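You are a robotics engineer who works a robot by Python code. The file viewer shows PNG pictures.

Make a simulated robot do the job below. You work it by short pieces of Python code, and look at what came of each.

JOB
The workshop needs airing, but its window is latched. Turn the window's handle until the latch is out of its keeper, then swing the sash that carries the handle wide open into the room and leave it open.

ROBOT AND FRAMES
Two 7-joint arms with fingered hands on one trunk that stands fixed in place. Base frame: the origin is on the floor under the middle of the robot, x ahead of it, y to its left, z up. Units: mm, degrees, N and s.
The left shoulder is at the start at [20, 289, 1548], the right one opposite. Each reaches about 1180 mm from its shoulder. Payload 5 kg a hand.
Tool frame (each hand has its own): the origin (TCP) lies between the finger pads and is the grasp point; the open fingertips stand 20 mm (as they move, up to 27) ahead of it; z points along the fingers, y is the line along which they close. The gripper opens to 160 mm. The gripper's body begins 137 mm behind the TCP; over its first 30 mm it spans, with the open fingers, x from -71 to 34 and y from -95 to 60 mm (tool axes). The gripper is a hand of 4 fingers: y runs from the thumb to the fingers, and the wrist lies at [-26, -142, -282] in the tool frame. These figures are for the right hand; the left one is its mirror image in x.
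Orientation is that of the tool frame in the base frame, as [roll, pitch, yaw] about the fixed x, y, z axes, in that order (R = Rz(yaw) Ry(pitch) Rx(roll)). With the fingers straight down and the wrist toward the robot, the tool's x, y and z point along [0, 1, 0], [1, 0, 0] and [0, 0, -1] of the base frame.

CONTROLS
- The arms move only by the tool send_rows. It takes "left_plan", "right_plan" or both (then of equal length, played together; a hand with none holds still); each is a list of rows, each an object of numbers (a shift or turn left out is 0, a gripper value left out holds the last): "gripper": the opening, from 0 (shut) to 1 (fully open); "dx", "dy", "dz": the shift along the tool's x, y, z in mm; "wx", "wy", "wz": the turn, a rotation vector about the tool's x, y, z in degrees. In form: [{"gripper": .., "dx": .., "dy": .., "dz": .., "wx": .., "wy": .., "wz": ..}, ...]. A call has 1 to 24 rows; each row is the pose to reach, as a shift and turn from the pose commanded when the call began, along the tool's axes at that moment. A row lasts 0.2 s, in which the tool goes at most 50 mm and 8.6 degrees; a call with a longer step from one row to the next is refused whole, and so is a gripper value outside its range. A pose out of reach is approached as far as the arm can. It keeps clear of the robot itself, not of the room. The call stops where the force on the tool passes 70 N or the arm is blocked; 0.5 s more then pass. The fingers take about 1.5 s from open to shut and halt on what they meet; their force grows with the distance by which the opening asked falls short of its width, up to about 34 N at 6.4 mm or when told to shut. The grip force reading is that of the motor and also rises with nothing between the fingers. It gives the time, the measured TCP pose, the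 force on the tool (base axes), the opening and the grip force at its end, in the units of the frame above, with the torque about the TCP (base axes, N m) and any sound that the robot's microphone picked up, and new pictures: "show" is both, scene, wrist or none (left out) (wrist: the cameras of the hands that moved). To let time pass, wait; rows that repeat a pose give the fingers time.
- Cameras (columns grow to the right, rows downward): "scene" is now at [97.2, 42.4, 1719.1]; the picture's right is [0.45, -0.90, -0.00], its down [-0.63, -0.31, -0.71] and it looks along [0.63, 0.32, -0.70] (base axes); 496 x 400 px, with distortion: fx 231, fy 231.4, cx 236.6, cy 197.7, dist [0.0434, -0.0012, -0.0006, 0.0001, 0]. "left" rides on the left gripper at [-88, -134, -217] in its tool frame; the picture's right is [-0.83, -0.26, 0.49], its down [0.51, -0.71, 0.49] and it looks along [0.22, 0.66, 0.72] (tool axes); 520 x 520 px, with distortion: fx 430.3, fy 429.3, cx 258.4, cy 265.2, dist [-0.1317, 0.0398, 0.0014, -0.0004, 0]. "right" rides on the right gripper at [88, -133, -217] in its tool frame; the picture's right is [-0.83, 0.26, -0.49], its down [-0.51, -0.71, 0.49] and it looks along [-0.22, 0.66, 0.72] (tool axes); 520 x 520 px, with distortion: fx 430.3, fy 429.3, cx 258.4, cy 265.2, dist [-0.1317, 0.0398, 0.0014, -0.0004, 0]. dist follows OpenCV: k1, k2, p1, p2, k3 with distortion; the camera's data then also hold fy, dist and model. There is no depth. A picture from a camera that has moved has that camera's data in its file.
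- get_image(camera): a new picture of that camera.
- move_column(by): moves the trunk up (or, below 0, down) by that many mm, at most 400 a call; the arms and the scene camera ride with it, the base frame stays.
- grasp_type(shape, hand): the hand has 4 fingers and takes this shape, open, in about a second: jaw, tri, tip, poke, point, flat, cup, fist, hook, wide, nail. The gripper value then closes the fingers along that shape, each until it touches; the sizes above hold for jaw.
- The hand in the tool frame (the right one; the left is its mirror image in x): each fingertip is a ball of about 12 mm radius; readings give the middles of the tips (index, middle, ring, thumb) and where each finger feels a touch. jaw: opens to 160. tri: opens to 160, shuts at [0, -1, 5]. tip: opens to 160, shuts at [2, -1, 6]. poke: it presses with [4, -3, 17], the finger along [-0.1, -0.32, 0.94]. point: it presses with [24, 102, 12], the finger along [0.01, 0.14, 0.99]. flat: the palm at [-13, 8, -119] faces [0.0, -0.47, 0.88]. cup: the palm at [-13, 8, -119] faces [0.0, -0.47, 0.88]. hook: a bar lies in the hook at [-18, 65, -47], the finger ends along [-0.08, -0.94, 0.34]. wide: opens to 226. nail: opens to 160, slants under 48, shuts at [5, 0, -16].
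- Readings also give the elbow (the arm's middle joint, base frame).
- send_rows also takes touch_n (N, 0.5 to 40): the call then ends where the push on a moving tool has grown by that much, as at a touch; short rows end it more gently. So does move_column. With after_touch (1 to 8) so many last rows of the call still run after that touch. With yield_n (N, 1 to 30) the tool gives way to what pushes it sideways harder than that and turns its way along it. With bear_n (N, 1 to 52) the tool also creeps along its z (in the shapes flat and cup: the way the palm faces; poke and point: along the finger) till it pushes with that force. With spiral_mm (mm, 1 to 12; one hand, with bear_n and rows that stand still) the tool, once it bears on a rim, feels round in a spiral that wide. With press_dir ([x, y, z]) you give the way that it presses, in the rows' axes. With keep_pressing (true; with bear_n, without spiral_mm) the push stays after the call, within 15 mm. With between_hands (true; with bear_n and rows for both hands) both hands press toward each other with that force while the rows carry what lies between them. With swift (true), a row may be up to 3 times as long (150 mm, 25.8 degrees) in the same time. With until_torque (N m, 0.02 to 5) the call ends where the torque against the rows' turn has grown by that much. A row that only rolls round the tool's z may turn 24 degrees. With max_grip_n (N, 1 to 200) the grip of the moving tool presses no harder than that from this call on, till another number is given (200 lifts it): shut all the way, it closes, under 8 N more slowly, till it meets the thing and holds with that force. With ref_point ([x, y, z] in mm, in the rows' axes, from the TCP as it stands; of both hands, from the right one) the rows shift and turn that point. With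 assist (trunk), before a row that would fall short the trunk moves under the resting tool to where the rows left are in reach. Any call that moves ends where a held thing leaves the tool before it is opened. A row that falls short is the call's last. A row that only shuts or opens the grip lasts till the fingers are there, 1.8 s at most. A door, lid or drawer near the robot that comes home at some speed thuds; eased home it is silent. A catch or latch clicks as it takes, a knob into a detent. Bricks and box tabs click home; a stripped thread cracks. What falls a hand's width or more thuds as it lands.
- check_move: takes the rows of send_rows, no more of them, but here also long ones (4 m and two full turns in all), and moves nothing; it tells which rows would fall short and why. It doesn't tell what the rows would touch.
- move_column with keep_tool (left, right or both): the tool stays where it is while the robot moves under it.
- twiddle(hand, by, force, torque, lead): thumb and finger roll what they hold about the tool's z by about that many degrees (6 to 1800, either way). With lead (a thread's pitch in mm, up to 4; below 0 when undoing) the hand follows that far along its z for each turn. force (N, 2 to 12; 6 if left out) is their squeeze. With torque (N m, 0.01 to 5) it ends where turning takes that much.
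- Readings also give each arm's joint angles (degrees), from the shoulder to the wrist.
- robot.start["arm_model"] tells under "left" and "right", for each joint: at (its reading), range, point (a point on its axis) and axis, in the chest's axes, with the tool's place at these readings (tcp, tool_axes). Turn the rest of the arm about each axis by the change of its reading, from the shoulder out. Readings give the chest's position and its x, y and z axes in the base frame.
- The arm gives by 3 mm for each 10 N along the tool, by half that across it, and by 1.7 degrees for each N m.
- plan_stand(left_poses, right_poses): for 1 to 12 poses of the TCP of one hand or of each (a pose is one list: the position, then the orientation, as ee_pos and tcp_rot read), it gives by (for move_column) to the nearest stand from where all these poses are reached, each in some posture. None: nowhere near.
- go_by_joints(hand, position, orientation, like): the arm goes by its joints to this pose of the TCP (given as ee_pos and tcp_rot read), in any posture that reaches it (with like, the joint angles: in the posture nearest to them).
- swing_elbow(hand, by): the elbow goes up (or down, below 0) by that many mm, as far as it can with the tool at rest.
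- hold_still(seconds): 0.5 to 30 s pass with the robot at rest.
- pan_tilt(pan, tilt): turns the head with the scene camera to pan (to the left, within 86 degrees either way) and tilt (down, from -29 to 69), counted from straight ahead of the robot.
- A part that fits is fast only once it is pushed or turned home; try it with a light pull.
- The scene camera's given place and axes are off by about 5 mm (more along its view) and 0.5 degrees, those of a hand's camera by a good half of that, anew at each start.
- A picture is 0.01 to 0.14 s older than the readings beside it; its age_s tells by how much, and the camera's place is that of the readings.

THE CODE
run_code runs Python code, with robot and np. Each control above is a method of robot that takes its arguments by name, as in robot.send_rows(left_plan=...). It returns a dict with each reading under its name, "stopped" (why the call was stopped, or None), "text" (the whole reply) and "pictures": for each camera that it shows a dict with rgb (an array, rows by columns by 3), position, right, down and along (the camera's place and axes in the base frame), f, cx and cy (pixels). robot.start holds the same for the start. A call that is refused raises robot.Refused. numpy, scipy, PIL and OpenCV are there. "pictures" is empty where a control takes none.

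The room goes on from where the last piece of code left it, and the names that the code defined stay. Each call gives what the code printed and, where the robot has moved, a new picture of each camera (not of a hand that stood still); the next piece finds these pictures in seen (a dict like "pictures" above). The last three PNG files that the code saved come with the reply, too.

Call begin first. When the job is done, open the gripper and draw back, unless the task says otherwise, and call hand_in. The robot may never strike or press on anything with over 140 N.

Request:
begin()

```text
The code runs in /workdir/runs/start0.
clock: 0.0
left_ee_pos: [506.1, 551.9, 1428.2]
left_tcp_rot: [-179.9, 0.1, 90.0]
left_contact_force: [-0.2, 0.8, 0.6]
left_wrist_torque: [0.03, 0.01, 0.03]
left_gripper_width: 159.8
left_finger_force: 0.0
left_shape: jaw
left_fingertips: [[-11.5, 90.8, 5.3], [18.6, 92.2, 6.5], [48.3, 93.1, -0.1], [-0.4, -92.0, 3.1]]
left_joint angles: [151.5, -10.7, -57.7, 123.7, -97.0, 54.8, 76.0]
left_elbow: [250.3, 234.1, 1930.1]
right_ee_pos: [689.5, 128.4, 1508.8]
right_tcp_rot: [180.0, -0.1, 90.1]
right_contact_force: [-0.3, 0.1, 0.3]
right_wrist_torque: [-0.04, 0.05, -0.01]
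right_gripper_width: 159.6
right_finger_force: 0.1
right_shape: jaw
right_fingertips: [[10.5, 91.4, 4.6], [-18.8, 91.6, 5.6], [-48.6, 92.2, 0.3], [0.1, -93.2, 3.5]]
right_joint angles: [142.1, -2.7, 55.0, 83.6, 111.9, 57.7, -104.6]
right_elbow: [311.1, -239.2, 1887.5]
trunk travel left (down, up): [-550.0, 140.0]
chest position: [10.1, 4.4, 1548.3]
chest axes: [[1.0, -0.0002, -0.0067], [0.0002, 1.0, -0.0028], [0.0067, 0.0028, 1.0]]
head pan, tilt: [26.5, 44.4]
at 0 s; pictures: scene, right, left
```

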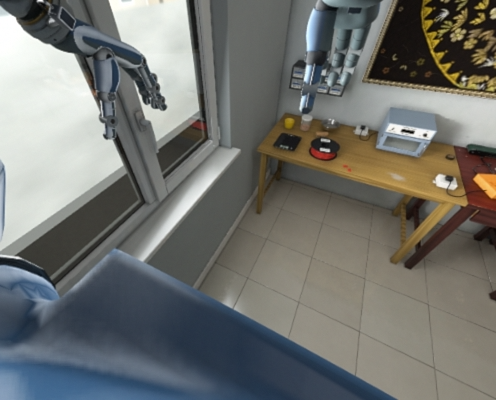

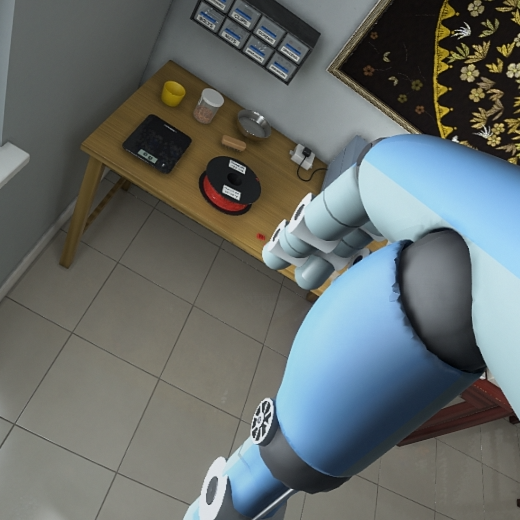

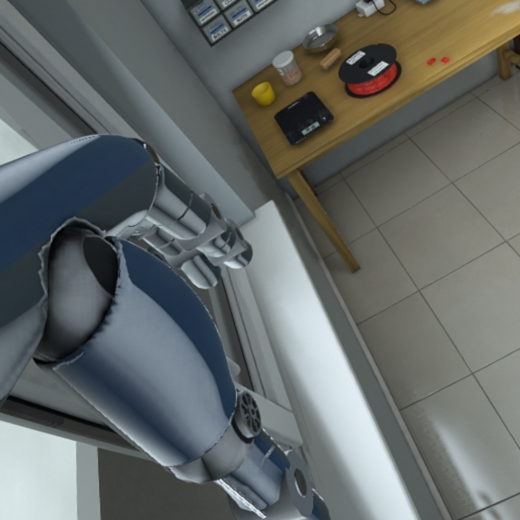

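```python
import numpy as np, cv2
from PIL import Image
print(robot.start.keys())
print(robot.start['arm_model'])
def save(p,name,s=2):
    im=Image.fromarray(p['rgb'].astype(np.uint8)); im=im.resize((im.width*s,im.height*s),Image.LANCZOS); im.save(name)
for k,v in robot.start['pictures'].items():
    print(k,{a:b for a,b in v.items() if a!='rgb'})
r=robot.pan_tilt(pan=60,tilt=20)
print(r['text'])
P1=r['pictures']['scene']; save(P1,'a.png')
r=robot.pan_tilt(pan=85,tilt=10)
P2=r['pictures']['scene']; save(P2,'b.png')
```

```text
dict_keys(['stopped', 'text', 'clock', 'left_ee_pos', 'left_tcp_rot', 'left_contact_force', 'left_wrist_torque', 'left_gripper_width', 'left_finger_force', 'left_shape', 'left_fingertips', 'left_joint angles', 'left_elbow', 'right_ee_pos', 'right_tcp_rot', 'right_contact_force', 'right_wrist_torque', 'right_gripper_width', 'right_finger_force', 'right_shape', 'right_fingertips', 'right_joint angles', 'right_elbow', 'trunk travel left (down, up)', 'chest position', 'chest axes', 'head pan, tilt', 'pictures', 'arm_model'])
{'left': {'at': [151.52, -10.67, -57.72, 123.7, -97.02, 54.82, 76.03], 'range': [[-66.0, 170.0], [-23.0, 147.0], [-147.0, 147.0], [2.0, 144.0], [-164.0, 164.0], [-115.0, 115.0], [-172.0, 172.0]], 'point': [[9.6, 203.9, 1.6], [9.6, 284.7, 1.8], [71.7, 259.5, 118.0], [235.5, 229.6, 385.4], [285.2, 345.3, 332.5], [340.4, 568.6, 171.6], [374.0, 568.8, 128.1]], 'axis': [[0.0, -1.0, -0.0028], [-0.8821, -0.0013, 0.471], [-0.4628, 0.1876, -0.8664], [-0.6992, 0.5235, 0.4869], [-0.1965, -0.7955, 0.5732], [-0.7677, -0.2388, -0.5947], [-0.6117, -0.0032, 0.7911]], 'slides': [False, False, False, False, False, False, False], 'tcp': [486.3, 543.3, -108.6], 'tool_axes': [[0.0001, 1.0, 0.0042], [0.9999, -0.0001, 0.0125], [0.0125, 0.0042, -0.9999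]]}, 'right': {'at': [142.09, -2.71, 54.99, 83.62, 111.87, 57.69, -104.63], 'range': [[-66.0, 170.0], [-23.0, 147.0], [-147.0, 147.0], [2.0, 144.0], [-164.0, 164.0], [-115.0, 115.0], [-172.0, 172.0]], 'point': [[9.6, -212.6, 0.4], [9.6, -293.4, 0.2], [91.3, -287.4, 106.5], [296.7, -244.9, 341.4], [381.6, -138.3, 332.1], [520.9, 91.7, 251.4], [554.6, 91.9, 207.9]], 'axis': [[0.0, -1.0, -0.0028], [0.793, 0.0017, -0.6092], [0.6085, 0.0451, 0.7923], [-0.666, 0.5718, 0.479], [0.4963, 0.8191, -0.2876], [-0.7648, 0.2559, -0.5913], [0.6124, 0.0039, -0.7905]], 'slides': [False, False, False, False, False, False, False], 'tcp': [667.1, 119.5, -28.5], 'tool_axes': [[0.0003, 1.0, 0.0052], [0.9999, -0.0003, 0.0134], [0.0134, 0.0052, -0.9999]]}}
scene {'position': array([  97.2,   42.4, 1719.1]), 'right': array([ 4.461e-01, -8.950e-01, -5.000e-04]), 'down': array([-0.6309, -0.3141, -0.7094]), 'along': array([ 0.6348,  0.3168, -0.7048]), 'f': 231.0, 'cx': 236.6, 'cy': 197.7, 'fy': 231.4, 'dist': array([ 0.0434, -0.0012, -0.0006,  0.0001,  0.    ]), 'model': 'radial', 'age_s': 0.062}
right {'position': array([ 555.1,  215.1, 1726.8]), 'right': array([ 0.2573, -0.8353,  0.4859]), 'down': array([-0.71  , -0.5045, -0.4913]), 'along': array([ 0.6555, -0.2187, -0.7229]), 'f': 430.3, 'cx': 258.4, 'cy': 265.2, 'fy': 429.3, 'dist': array([-0.1317,  0.0398,  0.0014, -0.0004,  0.    ]), 'model': 'radial', 'age_s': 0.066}
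left {'position': array([ 372.9,  463.8, 1646.3]), 'right': array([-0.2584, -0.8351, -0.4857]), 'down': array([-0.7098,  0.5052, -0.4908]), 'along': array([ 0.6552,  0.2179, -0.7234]), 'f': 430.3, 'cx': 258.4, 'cy': 265.2, 'fy': 429.3, 'dist': array([-0.1317,  0.0398,  0.0014, -0.0004,  0.    ]), 'model': 'radial', 'age_s': 0.071}
clock: 1.4
left_ee_pos: [505.8, 552.1, 1428.2]
left_tcp_rot: [-179.9, 0.1, 90.0]
left_contact_force: [-0.8, -0.1, -0.4]
left_wrist_torque: [-0.05, 0.0, 0.0]
left_gripper_width: 159.8
left_finger_force: 0.0
left_shape: jaw
left_fingertips: [[-11.5, 90.8, 5.3], [18.6, 92.2, 6.5], [48.3, 93.1, -0.1], [-0.4, -92.0, 3.1]]
left_joint angles: [151.5, -10.6, -57.7, 123.6, -97.1, 54.9, 76.1]
left_elbow: [247.5, 232.9, 1930.0]
right_ee_pos: [689.6, 128.2, 1508.9]
right_tcp_rot: [-179.9, 0.0, 90.1]
right_contact_force: [0.1, 0.7, -0.7]
right_wrist_torque: [0.01, -0.01, -0.01]
right_gripper_width: 159.6
right_finger_force: 0.0
right_shape: jaw
right_fingertips: [[10.5, 91.4, 4.6], [-18.8, 91.6, 5.6], [-48.6, 92.2, 0.3], [0.1, -93.2, 3.5]]
right_joint angles: [142.0, -2.7, 55.0, 83.5, 111.9, 57.8, -104.8]
right_elbow: [311.1, -239.2, 1887.5]
trunk travel left (down, up): [-550.0, 140.0]
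chest position: [9.8, 4.3, 1548.3]
chest axes: [[1.0, 0.0, -0.0066], [0.0, 1.0, -0.0028], [0.0066, 0.0028, 1.0]]
head pan, tilt: [60.0, 20.0]
at 3 s; pictures: scene, a.png, b.png
```

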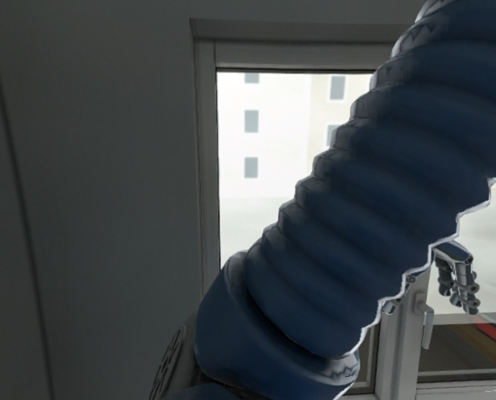

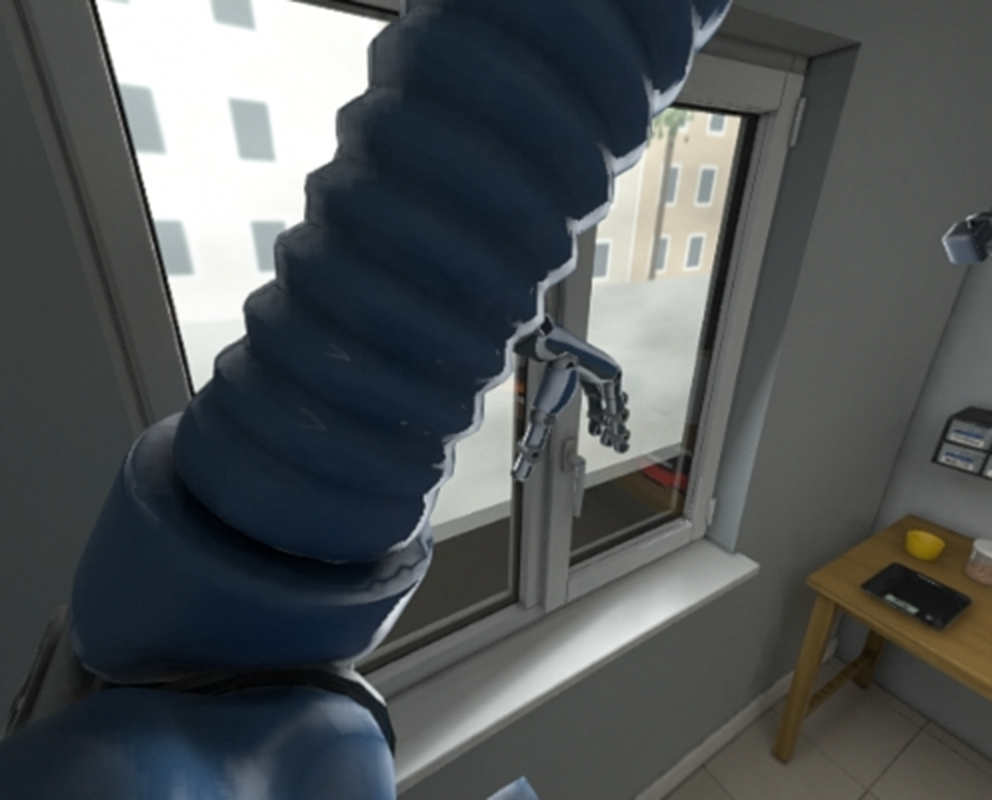

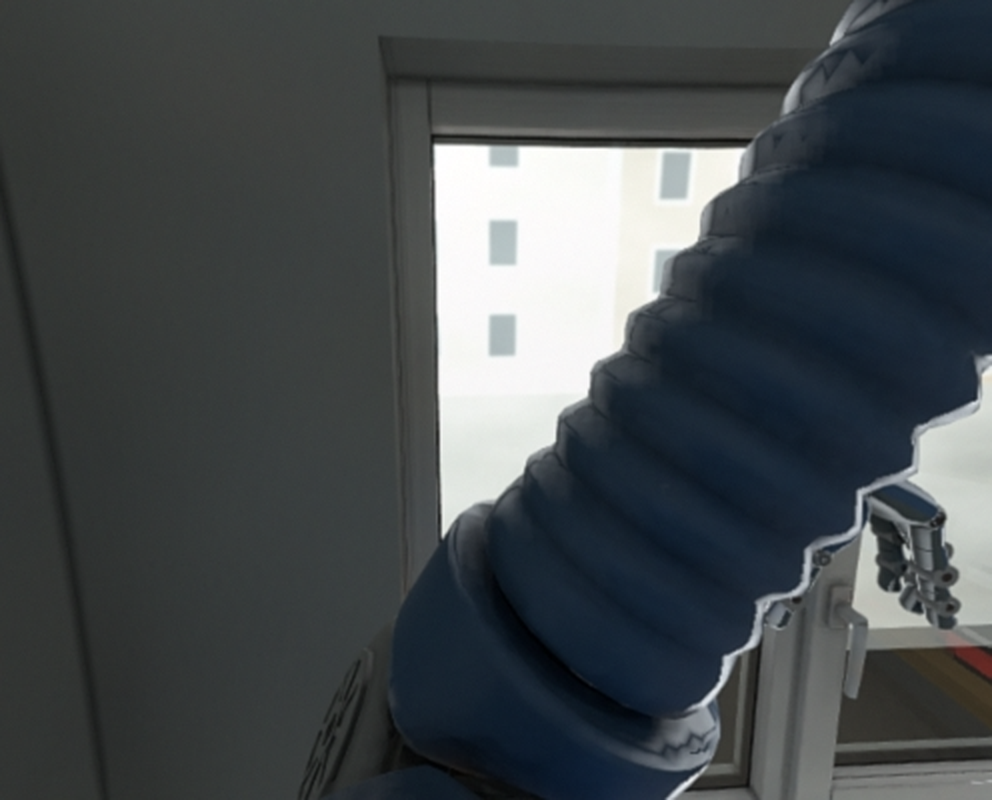

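```python
from scipy.spatial.transform import Rotation as Rot
def ray(p,u,v):
    K=np.array([[p['f'],0,p['cx']],[0,p.get('fy',p['f']),p['cy']],[0,0,1.]])
    x=cv2.undistortPointsIter(np.array([[[u,v]]],float),K,np.array(p['dist'],float),None,None,(cv2.TERM_CRITERIA_COUNT|cv2.TERM_CRITERIA_EPS,50,1e-9))[0,0]
    d=x[0]*np.array(p['right'])+x[1]*np.array(p['down'])+np.array(p['along'])
    return np.array(p['position'],float),d/np.linalg.norm(d)
def proj(p,X):
    X=np.atleast_2d(np.array(X,float))-p['position']
    C=np.stack([X@p['right'],X@p['down'],X@p['along']],1)
    K=np.array([[p['f'],0,p['cx']],[0,p.get('fy',p['f']),p['cy']],[0,0,1.]])
    return cv2.projectPoints(C,np.zeros(3),np.zeros(3),K,np.array(p['dist'],float))[0][:,0]
def hit(p,u,v,ax,val):
    o,d=ray(p,u,v); return o+d*(val-o[ax])/d[ax]
def tri(*obs):
    A=np.zeros((3,3));b=np.zeros(3);rs=[]
    for p,u,v in obs:
        o,d=ray(p,u,v);M=np.eye(3)-np.outer(d,d);A+=M;b+=M@o;rs.append((o,M))
    X=np.linalg.solve(A,b);return X,[float(np.linalg.norm(M@(X-o))) for o,M in rs]
def crop(p,box,name,s=6,gamma=1.0):
    a=p['rgb'].astype(float)
    a=(255*(a/255)**gamma).astype(np.uint8)
    im=Image.fromarray(a).crop(box); im=im.resize((im.width*s,im.height*s),Image.BICUBIC); im.save(name)
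np.set_printoptions(precision=1,suppress=True)
S0=robot.start['pictures']['scene'];L0=robot.start['pictures']['left'];R0=robot.start['pictures']['right']
print(P1['position'],P2['position'])
# floor line along wall
print(hit(S0,198,285,2,0),hit(S0,256,193,2,0))
print(hit(L0,430,480,2,0),hit(L0,300,215,2,0))
# sill corner
print(tri((S0,241,149),(L0,273,201),(R0,29,156),(P1,759/2,566/2)))
for nm,(p,u,v) in dict(h=(P1,285,230),h2=(P2,421,305),h0=(S0,140,122)).items(): print(nm,ray(p,u,v)[0],ray(p,u,v)[1]*1000)
crop(P1,(240,170,400,330),'a.png',6,0.7)
crop(S0,(100,70,260,230),'b.png',6,0.7)
```

```text
[  70.    88.4 1758.3] [  30.3  101.1 1775.4]
[671.5 658.1   0. ] [1802.9  660.    -0. ]
[613.3 648.3   0. ] [2020.4  643.     0. ]
(array([1235.6,  588.3,  892.9]), [10.654645292216724, 8.936916182768503, 3.887846839536721, 4.637091253276654])
h [  70.    88.4 1758.3] [ 605.6  646.6 -463.8]
h2 [  30.3  101.1 1775.4] [ 630.5  621.5 -465. ]
h0 [  97.2   42.4 1719.1] [ 579.4  697.9 -421. ]
at 3 s; pictures: a.png, b.png
```

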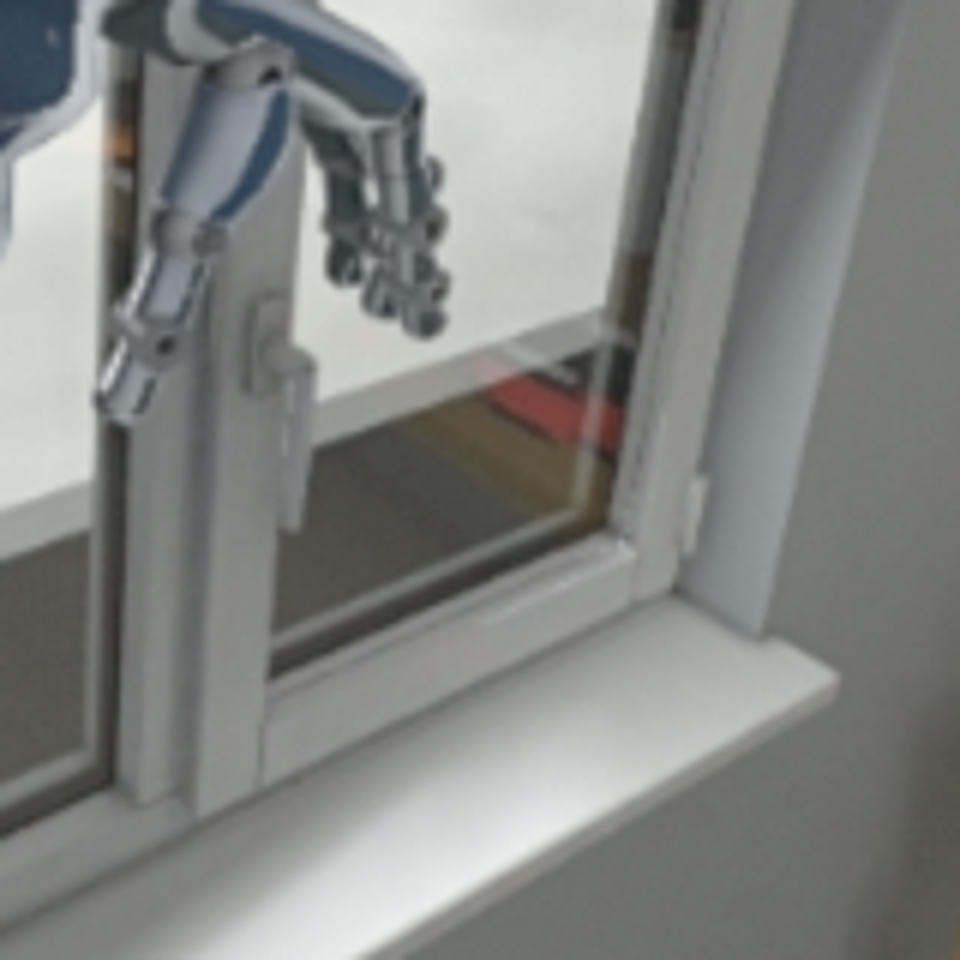

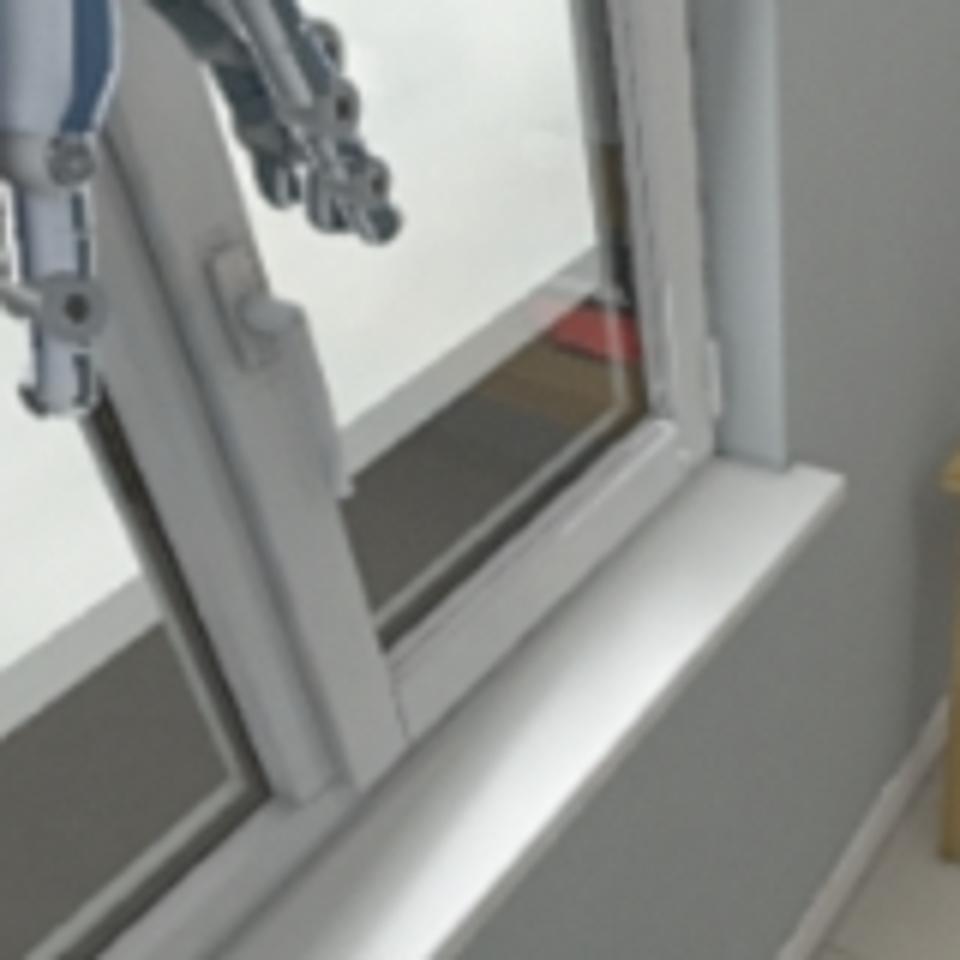

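```python
r=robot.pan_tilt(pan=-50,tilt=35); P3=r['pictures']['scene']; save(P3,'a.png')
r=robot.pan_tilt(pan=0,tilt=20); P4=r['pictures']['scene']; save(P4,'b.png')
r=robot.pan_tilt(pan=42,tilt=20); P5=r['pictures']['scene']; save(P5,'c.png')
```

```text
at 8 s; pictures: scene, a.png, b.png, c.png
```

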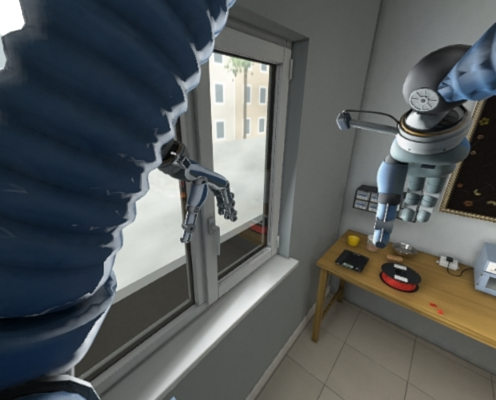

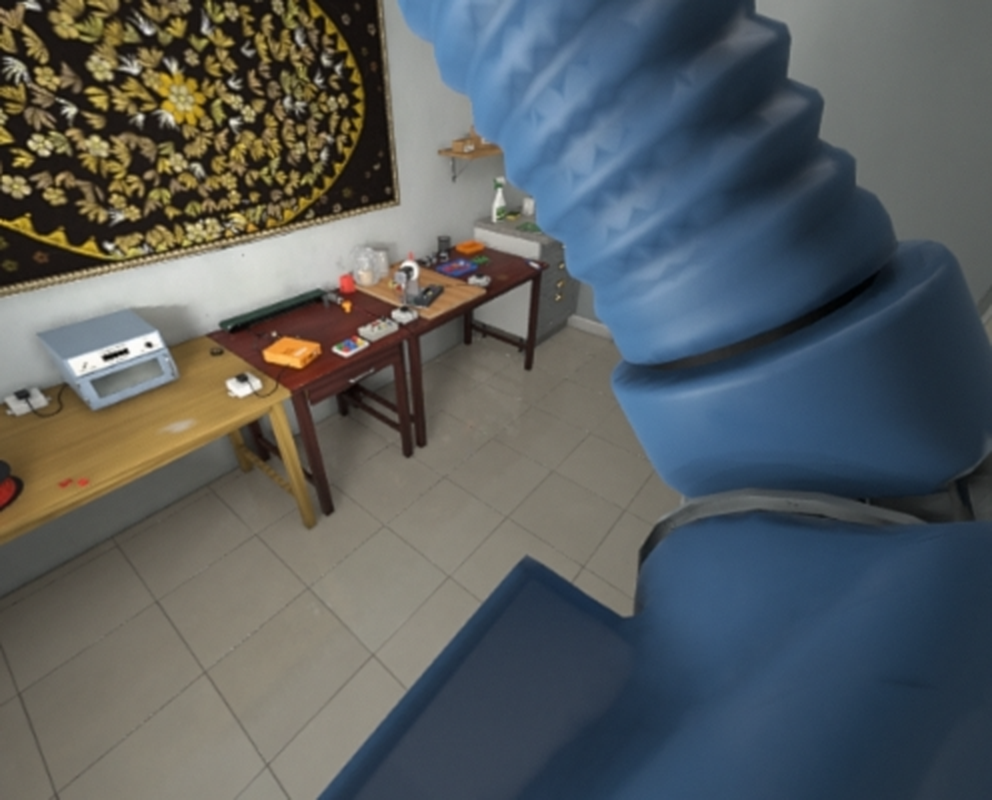

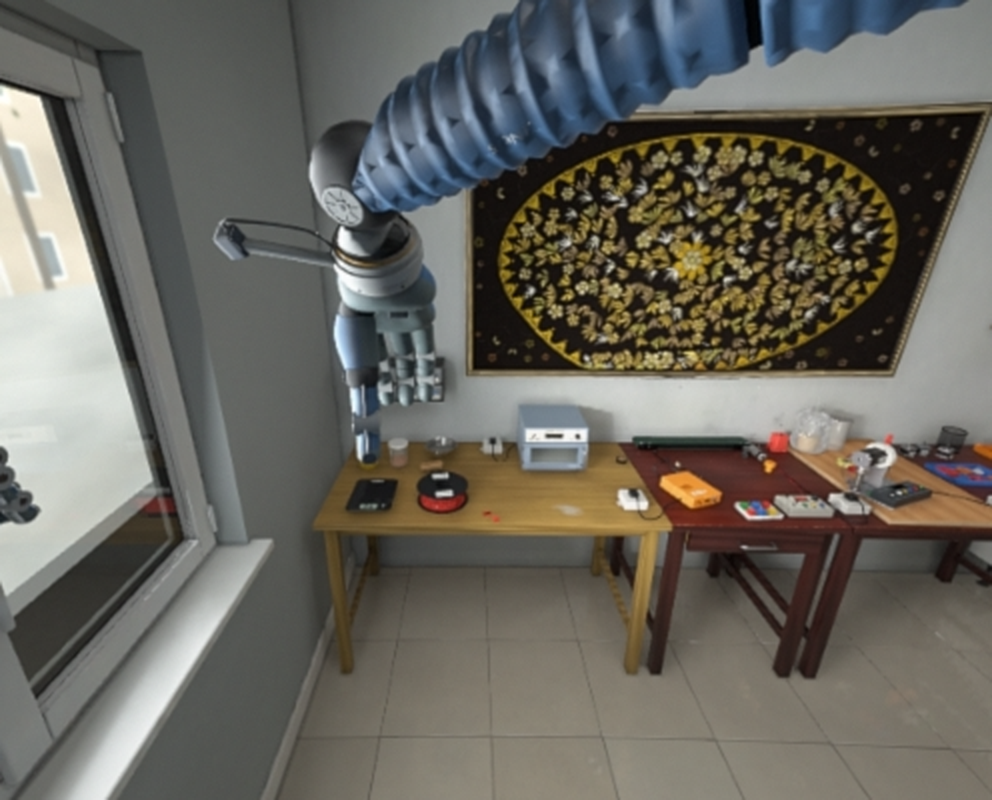

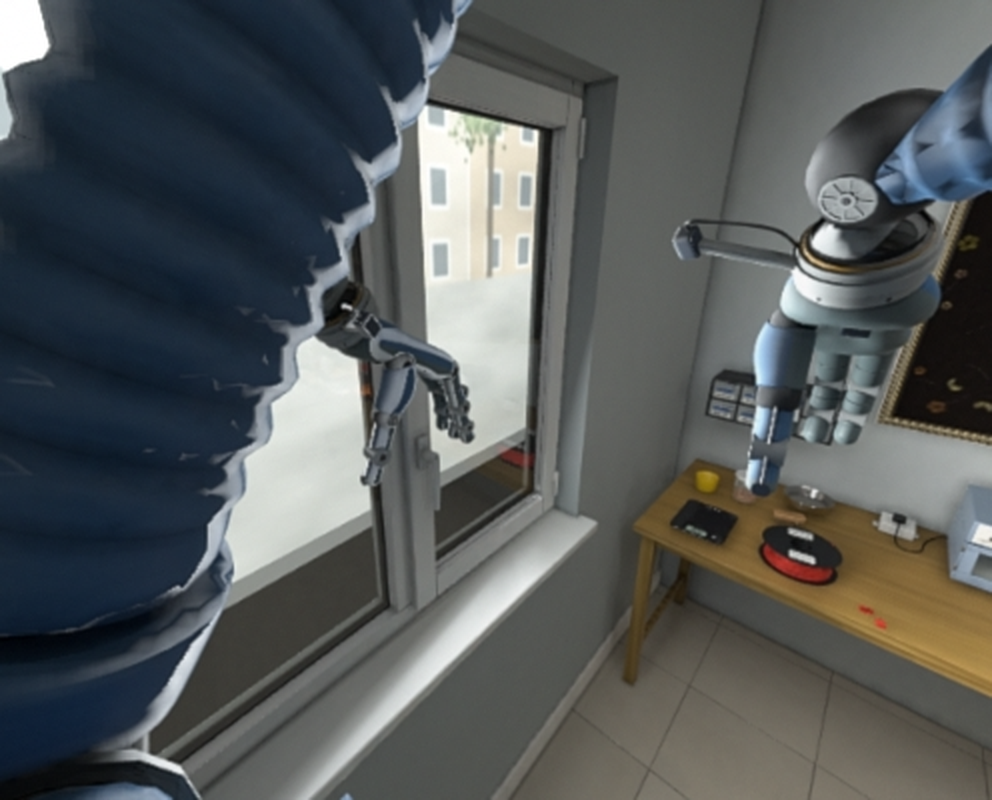

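```python
from scipy.optimize import least_squares
ST={'r':r}
def upd(r): ST['r']=r; return r
def pose(h,r=None):
    r=r or ST['r']; return np.array(r[h+'_ee_pos'],float),Rot.from_euler('xyz',r[h+'_tcp_rot'],degrees=True).as_matrix()
def eul(R): return [float(a) for a in Rot.from_matrix(R).as_euler('xyz',degrees=True)]
def RV(v): return Rot.from_rotvec(np.array(v,float),degrees=True).as_matrix()
def row(p0,R0_,p,R,g=None):
    d=R0_.T@(p-p0); w=Rot.from_matrix(R0_.T@R).as_rotvec(degrees=True)
    o=dict(dx=float(d[0]),dy=float(d[1]),dz=float(d[2]),wx=float(w[0]),wy=float(w[1]),wz=float(w[2]))
    if g is not None:o['gripper']=float(g)
    return o
def interp(p0,Ra,p1,Rb,step=35,ang=6):
    w=Rot.from_matrix(Rb@Ra.T).as_rotvec(degrees=True)
    n=int(max(1,np.ceil(np.linalg.norm(p1-p0)/step),np.ceil(np.linalg.norm(w)/ang)))
    return [(p0+(p1-p0)*i/n,RV(w*i/n)@Ra) for i in range(1,n+1)]
def brief(r,h='left'):
    print('stopped:',r['stopped'],'| pos',r[h+'_ee_pos'],'rot',r[h+'_tcp_rot'],'F',r[h+'_contact_force'],'T',r[h+'_wrist_torque'],'w',r[h+'_gripper_width'],'gf',r[h+'_finger_force'],'\n  q',r[h+'_joint angles'],'elbow',r[h+'_elbow'],'chest',r['chest position'])
    ex=[l for l in r['text'].split('\n') if not any(l.startswith(k) for k in ['left_ee','left_tcp','left_contact','left_wrist','left_gripper','left_finger_f','left_shape','left_fingertips','left_joint','left_elbow','right_ee','right_tcp','right_contact','right_wrist','right_gripper','right_finger_f','right_shape','right_fingertips','right_joint','right_elbow','trunk travel','chest','head pan','clock'])]
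    if ex: print('  ',ex)
def follow(h,path,g=None,**kw):
    r=None
    for i in range(0,len(path),24):
        p0,Ra=pose(h)
        rows=[row(p0,Ra,p,R,g) for p,R in path[i:i+24]]
        r=upd(robot.send_rows(**{h+'_plan':rows},**kw))
        if r['stopped']: break
    brief(r,h); return r
def goto(h,p,R=None,g=None,step=35,ang=6,**kw):
    p0,Ra=pose(h)
    return follow(h,interp(p0,Ra,np.array(p,float),Ra if R is None else R,step,ang),g,**kw)
def chk(h,path):
    p0,Ra=pose(h)
    r=robot.check_move(**{h+'_plan':[row(p0,Ra,p,R) for p,R in path]}); print(r['text']); return r
AM=robot.start['arm_model']
def fk(h,q,chest=None):
    m=AM[h]; r=ST['r']; c=np.array(r['chest position'] if chest is None else chest,float); CA=np.array(r['chest axes']).T
    R=np.eye(3);t=np.zeros(3);pts=[]
    for i in range(7):
        pt=R@np.array(m['point'][i])+t; ax=R@np.array(m['axis'][i]); ax/=np.linalg.norm(ax)
        pts.append(pt); Ri=RV(ax*(q[i]-m['at'][i])); R=Ri@R; t=Ri@(t-pt)+pt
    T=np.array(m['tool_axes']).T
    return CA@(R@np.array(m['tcp'])+t)+c, CA@R@T, np.array([CA@p+c for p in pts])
def ik(h,p,R,q0,chest=None):
    rg=np.array(AM[h]['range']); q0=np.clip(q0,rg[:,0]+2.1,rg[:,1]-2.1)
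    def f(q):
        a,b,_=fk(h,q,chest); return np.r_[a-p,5*Rot.from_matrix(b@R.T).as_rotvec(degrees=True),0.01*(q-q0)]
    s=least_squares(f,q0,bounds=(rg[:,0]+2,rg[:,1]-2),max_nfev=60); return s.x,np.linalg.norm(s.fun[:6])
print(fk('left',r['left_joint angles']))
RG=np.array([[0,1,0],[0,0,1],[1,0,0]],float) # columns: x=+z, y=+x, z=+y
print(RG, eul(RG))
p0,Ra=pose('left')
chk('left',interp(p0,Ra,np.array([690,540,1250.]),RG))
rng=np.random.default_rng(0); rg=np.array(AM['left']['range'])
for nm,(p,R) in dict(grasp=([690,705,1220.],RG),turned=([750,705,1280.],RV([0,-90,0])@RG)).items():
  for i in range(10):
    q,e=ik('left',np.array(p),R,rng.uniform(rg[:,0],rg[:,1]))
    if e<3: print(nm,q,fk('left',q)[2][3])
```

```text
(array([ 495.8,  547.1, 1435. ]), array([[ 0.,  1.,  0.],
       [ 1., -0., -0.],
       [-0.,  0., -1.]]), array([[  19.4,  208.2, 1549.3],
       [  19.4,  289. , 1549.2],
       [  82.3,  264.3, 1665.1],
       [ 248. ,  235.5, 1931.5],
       [ 297.5,  351. , 1877.9],
       [ 351.8,  573.9, 1716.1],
       [ 385.1,  573.8, 1672.3]]))
solution.py:74: UserWarning: Gimbal lock detected. Setting third angle to zero since it is not possible to uniquely determine all angles.
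[[0. 1. 0.]
 [0. 0. 1.]
 [1. 0. 0.]] [-90.0, -90.0, 0.0]
every row is in reach
left fingertips at the last pose, as now bent (base frame): [[780.0, 543.0, 1242.0], [780.0, 544.0, 1272.0], [781.0, 538.0, 1301.0], [596.0, 541.0, 1252.0]]
grasp [  27.3  -20.3 -137.4   96.8  110.1  -16.1  -54.7] [ 238.1  155.6 1181.1]
grasp [  47.9   57.5  106.8   96.8  -23.7   92.4 -163.6] [ 225.1  648.4 1376.8]
grasp [  49.2   57.7  105.    96.8  -23.    92.7 -162.9] [ 227.6  649.1 1381.4]
grasp [  90.6   51.4   46.7   96.8    1.4   97.8 -136.9] [ 318.7  622.5 1528.4]
grasp [  41.    56.   116.5   96.8  -27.4   90.5 -167.6] [ 211.9  642.4 1351.1]
grasp [  96.2   47.2   37.    96.8    7.1   97.3 -131. ] [ 339.5  603.1 1556.3]
grasp [105.2   1.2 -16.2  96.8  48.2  72.7 -86.4] [ 459.4  307.9 1634.6]
turned [ 70.2  -8.2 -59.   42.6 -61.3 -89.3 139.8] [ 433.7  254.4 1380.9]
turned [ 80.4   9.4  -1.5  42.6  61.7 111.3 -40.1] [ 448.6  362.9 1441.6]
turned [  52.2   28.5  111.7   42.6  123.6 -113.   101.6] [ 349.8  474.1 1308.9]
turned [ 75.3  -3.9 -40.4  42.6 100.9  96.2 -37.7] [ 445.8  281.1 1410.3]
turned [ 80.4   9.8  -0.4  42.6  60.5 111.7 -40.3] [ 448.1  365.4 1441.7]
at 8 s; pictures: scene
```

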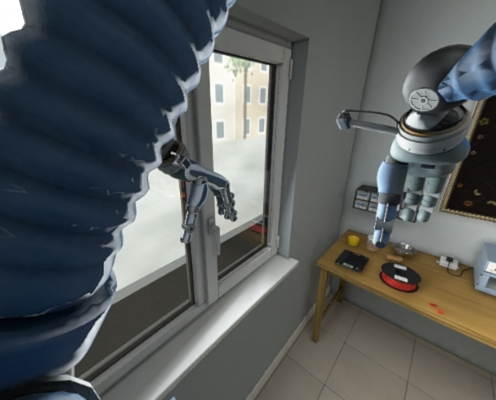

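```python
import warnings; warnings.filterwarnings('ignore')
r=upd(robot.move_column(by=-200)); brief(r,'left')
RR=RV([0,0,30])@RG
p0,Ra=pose('right')
path=interp(p0,Ra,np.array([680,-20,1250.]),RR)
chk('right',path)
```

```text
stopped: None | pos [504.4, 551.7, 1229.9] rot [-179.9, 0.2, 90.0] F [-1.1, -0.8, -1.0] T [0.01, 0.02, -0.02] w 159.8 gf 0.0 
  q [151.3, -10.5, -57.6, 123.6, -96.9, 54.7, 76.0] elbow [246.2, 235.6, 1732.2] chest [8.5, 3.9, 1349.9]
every row is in reach
right fingertips at the last pose, as now bent (base frame): [[755.0, 28.0, 1262.0], [755.0, 30.0, 1232.0], [759.0, 25.0, 1203.0], [596.0, -65.0, 1250.0]]
at 11 s; pictures: scene, right, left
```

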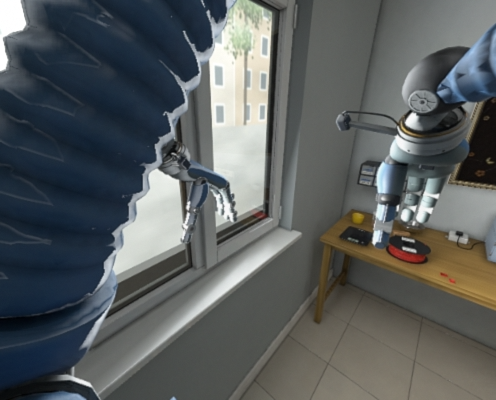

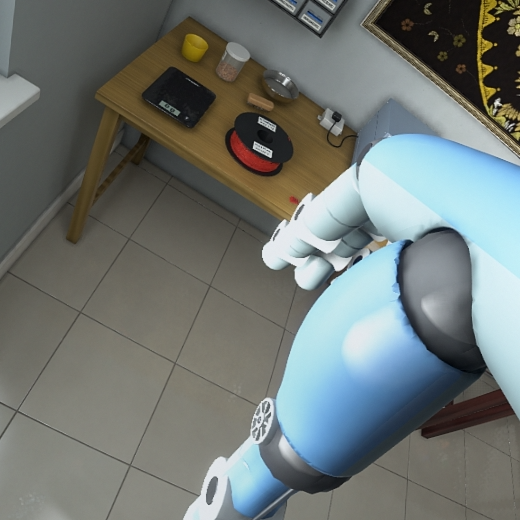

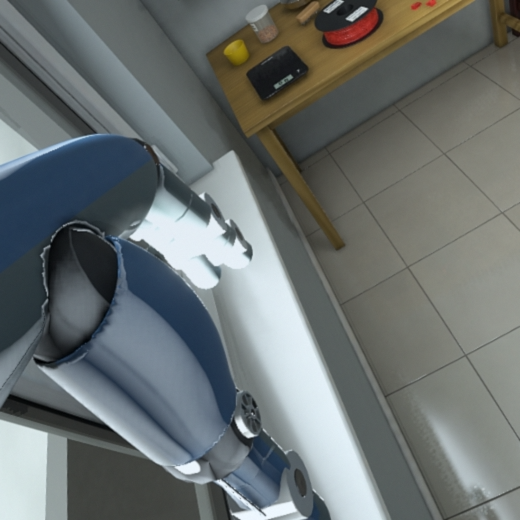

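```python
r=follow('right',path)
Ra1=robot.get_image(camera='right')
print(type(Ra1), Ra1.keys() if hasattr(Ra1,'keys') else '')
```

```text
stopped: None | pos [677.2, -20.3, 1251.9] rot [-77.8, -89.8, 17.5] F [0.0, 0.4, 0.7] T [-0.03, 0.01, -0.03] w 159.7 gf 0.0 
  q [59.9, 40.9, 121.5, 85.9, 148.6, 46.2, -168.6] elbow [340.2, -559.4, 1183.0] chest [9.4, -0.7, 1347.3]
   ["right joints allow a turn about the tool's z of: [120.0, -10.0]"]
<class 'dict'> dict_keys(['stopped', 'text', 'taken', 'pictures'])
at 16 s; pictures: scene, right
```

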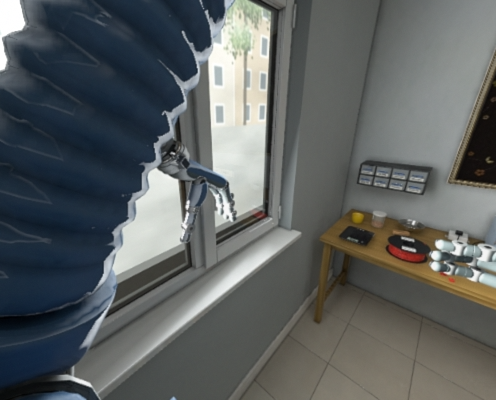

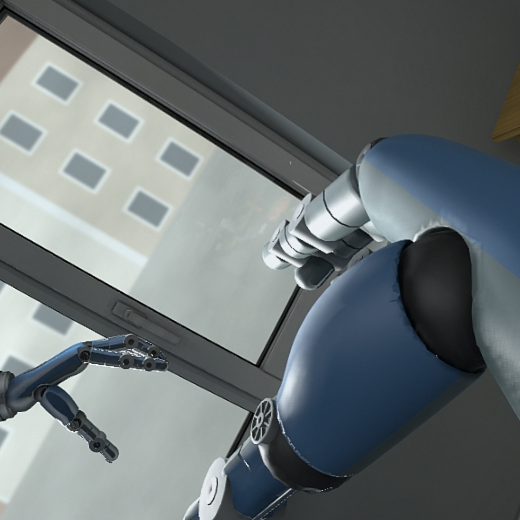

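```python
RA=seen['right']; SA=seen['scene']
print(RA['position'])
crop(RA,(90,270,210,390),'a.png',8,0.6)
crop(P2,(390,275,450,365),'b.png',10,0.6)
crop(P1,(260,205,320,275),'c.png',12,0.7)
```

```text
[ 670.8 -276.2 1339.7]
at 16 s; pictures: a.png, b.png, c.png
```

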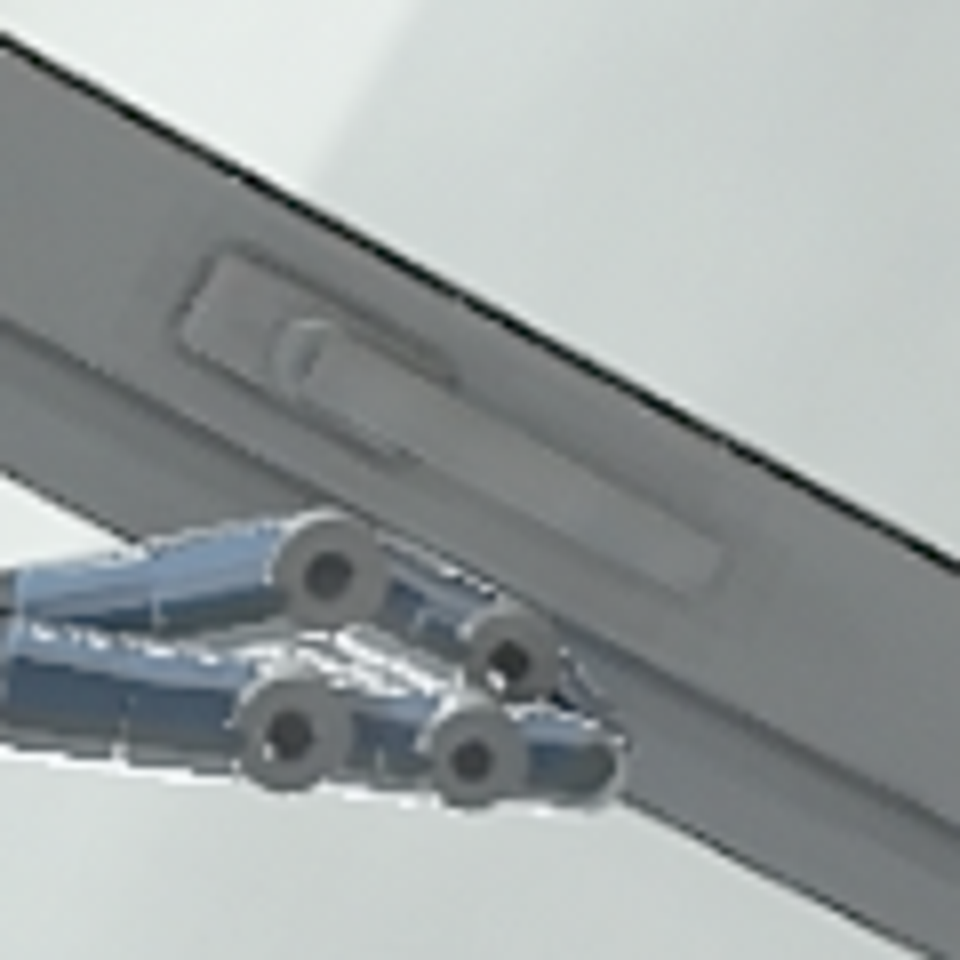

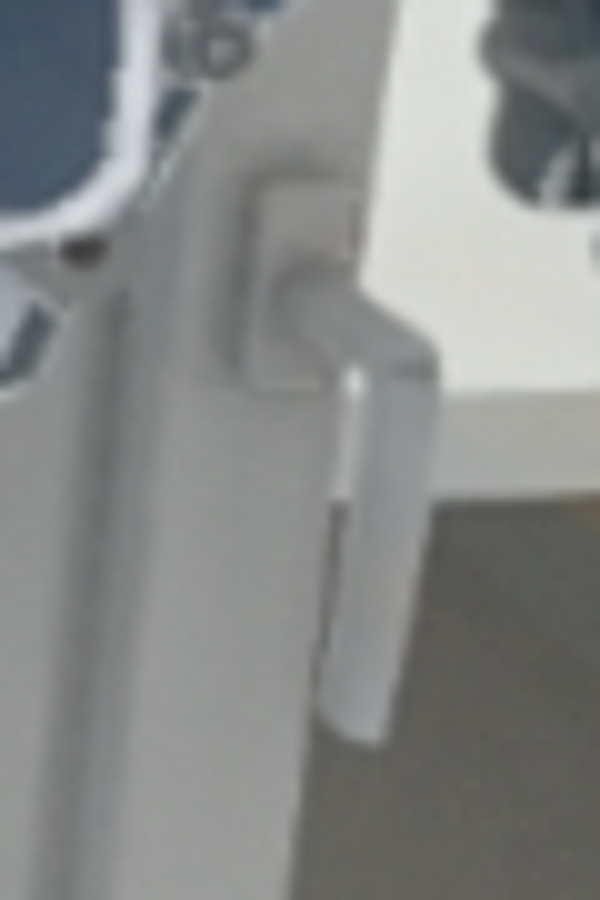

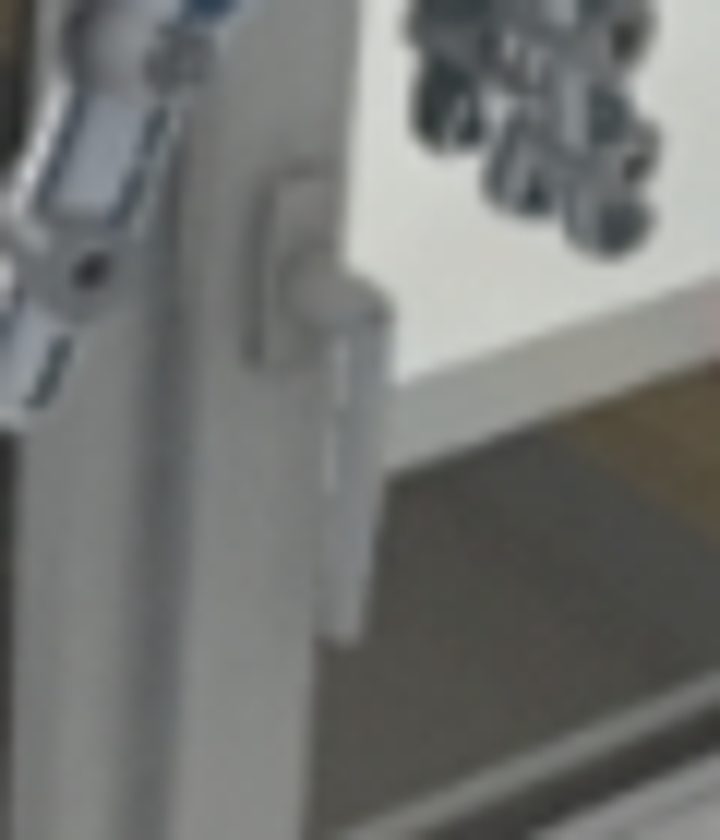

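```python
def cp(p,box,s,x,y): return (p,box[0]+x/s-0.5,box[1]+y/s-0.5)
A=lambda x,y:cp(RA,(90,270),8,x,y); B=lambda x,y:cp(P2,(390,275),10,x,y); C=lambda x,y:cp(P1,(260,205),12,x,y)
print('tip front',tri(A(708,570),B(368,742),C(348,642)))
print('top front',tri(A(312,362),B(415,372),C(372,318)))
print('plate TL',tri(A(183,335),B(262,185),C(280,180)))
print('plate BL',tri(A(385,458),B(245,388),C(265,368)))
# rectified view of window plane
def rect(p,y,x0,x1,z0,z1,s=1.0,g=0.6):
    xs=np.arange(x0,x1,1/s); zs=np.arange(z1,z0,-1/s); X,Z=np.meshgrid(xs,zs)
    uv=proj(p,np.stack([X.ravel(),np.full(X.size,y),Z.ravel()],1)).astype(np.float32).reshape(*X.shape,2)
    im=cv2.remap(p['rgb'].astype(np.uint8),uv[...,0],uv[...,1],cv2.INTER_CUBIC)
    im=(255*(im/255.)**g).astype(np.uint8)
    st=100 if s<2 else 20
    for x in range(int(np.ceil(x0/st)*st),x1,st): cv2.line(im,(int((x-x0)*s),0),(int((x-x0)*s),10),(255,0,0),1); cv2.putText(im,str(x),(int((x-x0)*s)-12,22),0,0.35,(255,0,0))
    for z in range(int(np.ceil(z0/st)*st),z1,st): cv2.line(im,(0,int((z1-z)*s)),(10,int((z1-z)*s)),(255,0,0),1); cv2.putText(im,str(z),(12,int((z1-z)*s)+4),0,0.35,(255,0,0))
    return im
Image.fromarray(np.hstack([rect(RA,765,550,1350,850,2100,0.7),rect(P5,765,550,1350,850,2100,0.7)])).save('a.png')
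```

```text
tip front (array([ 645.5,  674.5, 1201.7]), [3.5009619521419135, 1.5183974444934887, 3.176858941123599])
top front (array([ 644.6,  674.4, 1323. ]), [4.577573021707551, 0.8031644791618899, 3.998064095258825])
plate TL (array([ 633.5,  713.4, 1357. ]), [5.420083860119735, 2.421742975127517, 6.856756372482332])
plate BL (array([ 630.2,  709. , 1291.9]), [4.77296869317582, 1.772545762765484, 5.068442013515363])
at 16 s; pictures: a.png
```

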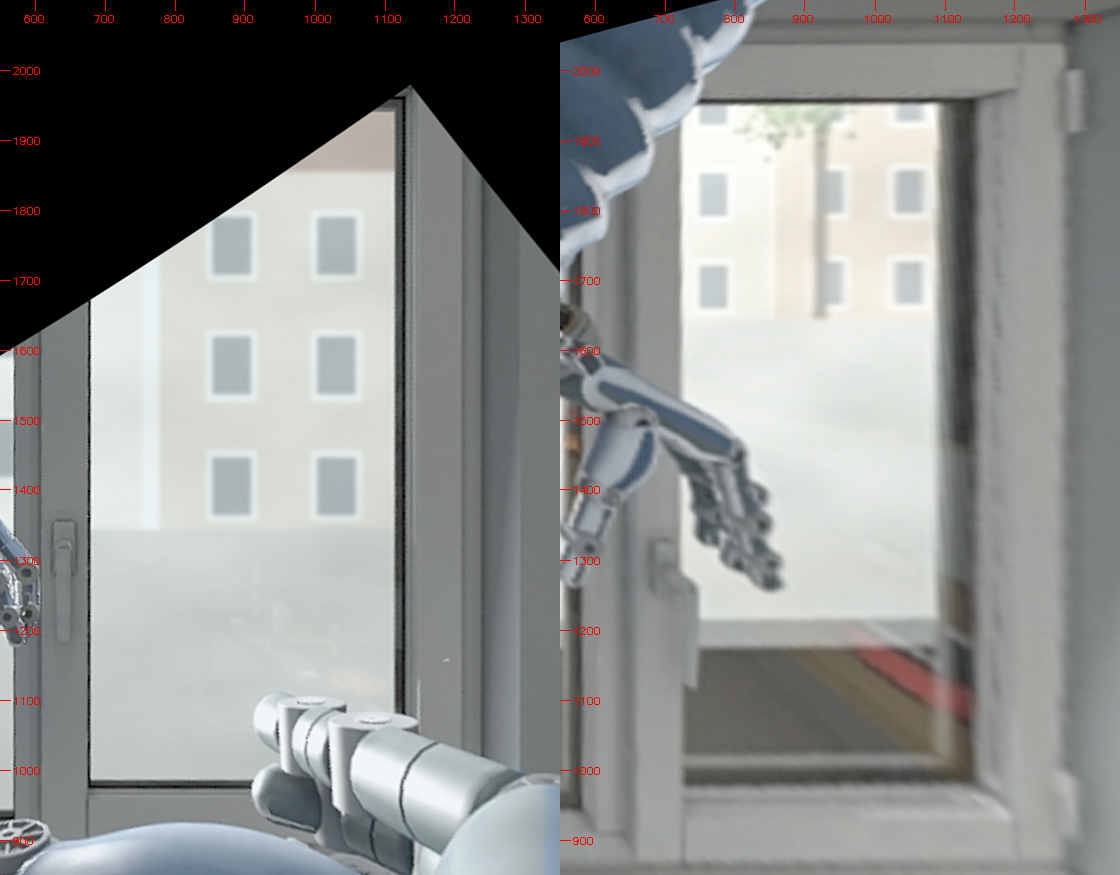

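```python
PIV=np.array([644,682,1323.]); HG=np.array([1190,715,0.])
def hpose(a,b=0,p=np.array([644,680,1240.]),R=RG):
    Rh=RV([0,-a,0]); p=PIV+Rh@(p-PIV); R=Rh@R
    Rz=RV([0,0,b]); return HG+Rz@(p-HG),Rz@R
p0,Ra=pose('left')
pre=np.array([644,540,1240.])
path=interp(p0,Ra,pre,RG,100,20)+[hpose(0)]+[hpose(a) for a in range(15,91,15)]+[hpose(90,b) for b in range(5,36,5)]
print(len(path))
rr=chk('left',path)
q=np.array(ST['r']['left_joint angles'])
for p,R in interp(p0,Ra,pre,RG,40,10)+[hpose(0)]+[hpose(a) for a in range(15,91,15)]+[hpose(90,b) for b in range(5,36,5)]:
    q,e=ik('left',p-[10,5,-7],R,q); print(p,q,round(e,1),fk('left',q)[2][3])
```

```text
19
left hand would fall short: row 17, 18, 19 (row 17: joint 6 at its end (1 is at the shoulder); short by 15.0 mm and 2.0 degrees; no clear posture reaches the last pose from here; with assist the robot looks for a place from which the rows are in reach)
left fingertips at the last pose, as now bent (base frame): [[835.0, 431.0, 1416.0], [810.0, 414.0, 1417.0], [790.0, 393.0, 1418.0], [828.0, 423.0, 1232.0]]
[ 519.1  549.  1229.7] [150.2 -16.9 -56.3 125.4 -92.6  49.3  73.1] 0.0 [ 253.   181.  1717.5]
[ 533.   548.  1230.8] [151.9 -21.  -50.9 127.4 -87.9  39.4  68.6] 0.0 [ 239.3  147.9 1715.2]
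[ 546.8  547.  1232. ] [156.8 -21.  -41.  129.  -80.5  24.3  59.4] 0.0 [ 211.1  144.  1729.4]
[ 560.7  546.  1233.1] [158.8 -21.  -32.7 130.  -54.2  12.7  32.2] 0.0 [ 200.   140.2 1733.4]
[ 574.6  545.  1234.2] [158.6 -21.  -25.6 130.4  12.9  11.3 -35.5] 0.0 [ 202.5  136.7 1730.9]
[ 588.5  544.  1235.4] [156.7 -21.  -19.7 130.   45.6  20.6 -68.8] 0.0 [ 216.   133.7 1722.9]
[ 602.4  543.  1236.5] [153.3 -21.  -15.1 129.   56.2  31.9 -80.1] 0.0 [ 238.1  131.2 1709.3]
[ 616.2  542.  1237.7] [148.7 -21.  -11.9 127.3  60.9  43.  -86.1] 0.0 [ 266.2  129.5 1689.9]
[ 630.1  541.  1238.8] [143.3 -21.  -10.  124.9  63.3  53.7 -90.2] 0.0 [ 297.3  128.5 1664.5]
[ 644.  540. 1240.] [137.3 -21.   -9.4 121.8  64.4  63.5 -93.8] 0.0 [ 328.9  128.3 1633.5]
[ 644.  680. 1240.] [133.8  -8.  -21.2 120.   45.9  63.6 -87.2] 0.0 [ 362.3  233.4 1633.3]
[ 665.5  680.  1242.8] [129.1  -6.5 -19.9 115.9  48.5  74.2 -76.2] 0.0 [ 385.7  244.3 1604.3]
[ 685.5  680.  1251.1] [124.8  -5.1 -18.7 110.3  52.5  83.2 -66.6] 0.0 [ 404.5  254.8 1576.5]
[ 702.7  680.  1264.3] [121.2  -3.5 -17.4 103.6  57.   90.8 -58.1] 0.0 [ 418.5  266.1 1552.1]
[ 715.9  680.  1281.5] [118.3  -1.9 -16.   96.2  61.5  97.5 -50.1] 0.0 [ 428.6  278.  1531.8]
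[ 724.2  680.  1301.5] [116.2  -0.3 -14.4  88.6  65.9 103.2 -42.4] 0.0 [ 435.4  290.1 1515.8]
[ 727.  680. 1323.] [114.6   1.4 -12.6  81.   70.2 108.2 -34.5] 0.0 [ 439.4  302.1 1504.3]
[ 731.8  639.8 1323. ] [112.6  -1.1 -10.6  75.6  74.3 111.9 -41.3] 0.0 [ 445.   281.4 1489.4]
[ 740.1  600.1 1323. ] [109.2  -5.7 -13.1  68.   81.  113.  -48.5] 0.0 [ 451.1  247.1 1463.6]
[ 751.8  561.4 1323. ] [104.  -10.8 -20.1  57.7  89.3 113.  -57.5] 0.0 [ 455.3  211.8 1424. ]
[ 766.9  523.8 1323. ] [ 95.8 -14.5 -33.3  42.8  99.8 113.  -70.3] 0.0 [ 457.5  190.4 1363.9]
[ 785.2  487.6 1323. ] [  77.3  -10.5 -108.6   12.9  162.   113.   -97. ] 4.7 [ 456.2  235.  1261.3]
[ 806.5  453.2 1323. ] [  77.1  -13.1 -109.8   14.1  162.   113.  -100.8] 38.0 [ 453.4  214.7 1261.3]
[ 830.8  420.8 1323. ] [  77.   -14.9 -111.4   14.2  162.   113.  -104.8] 73.6 [ 451.   200.8 1261.5]
at 16 s; pictures: scene
```

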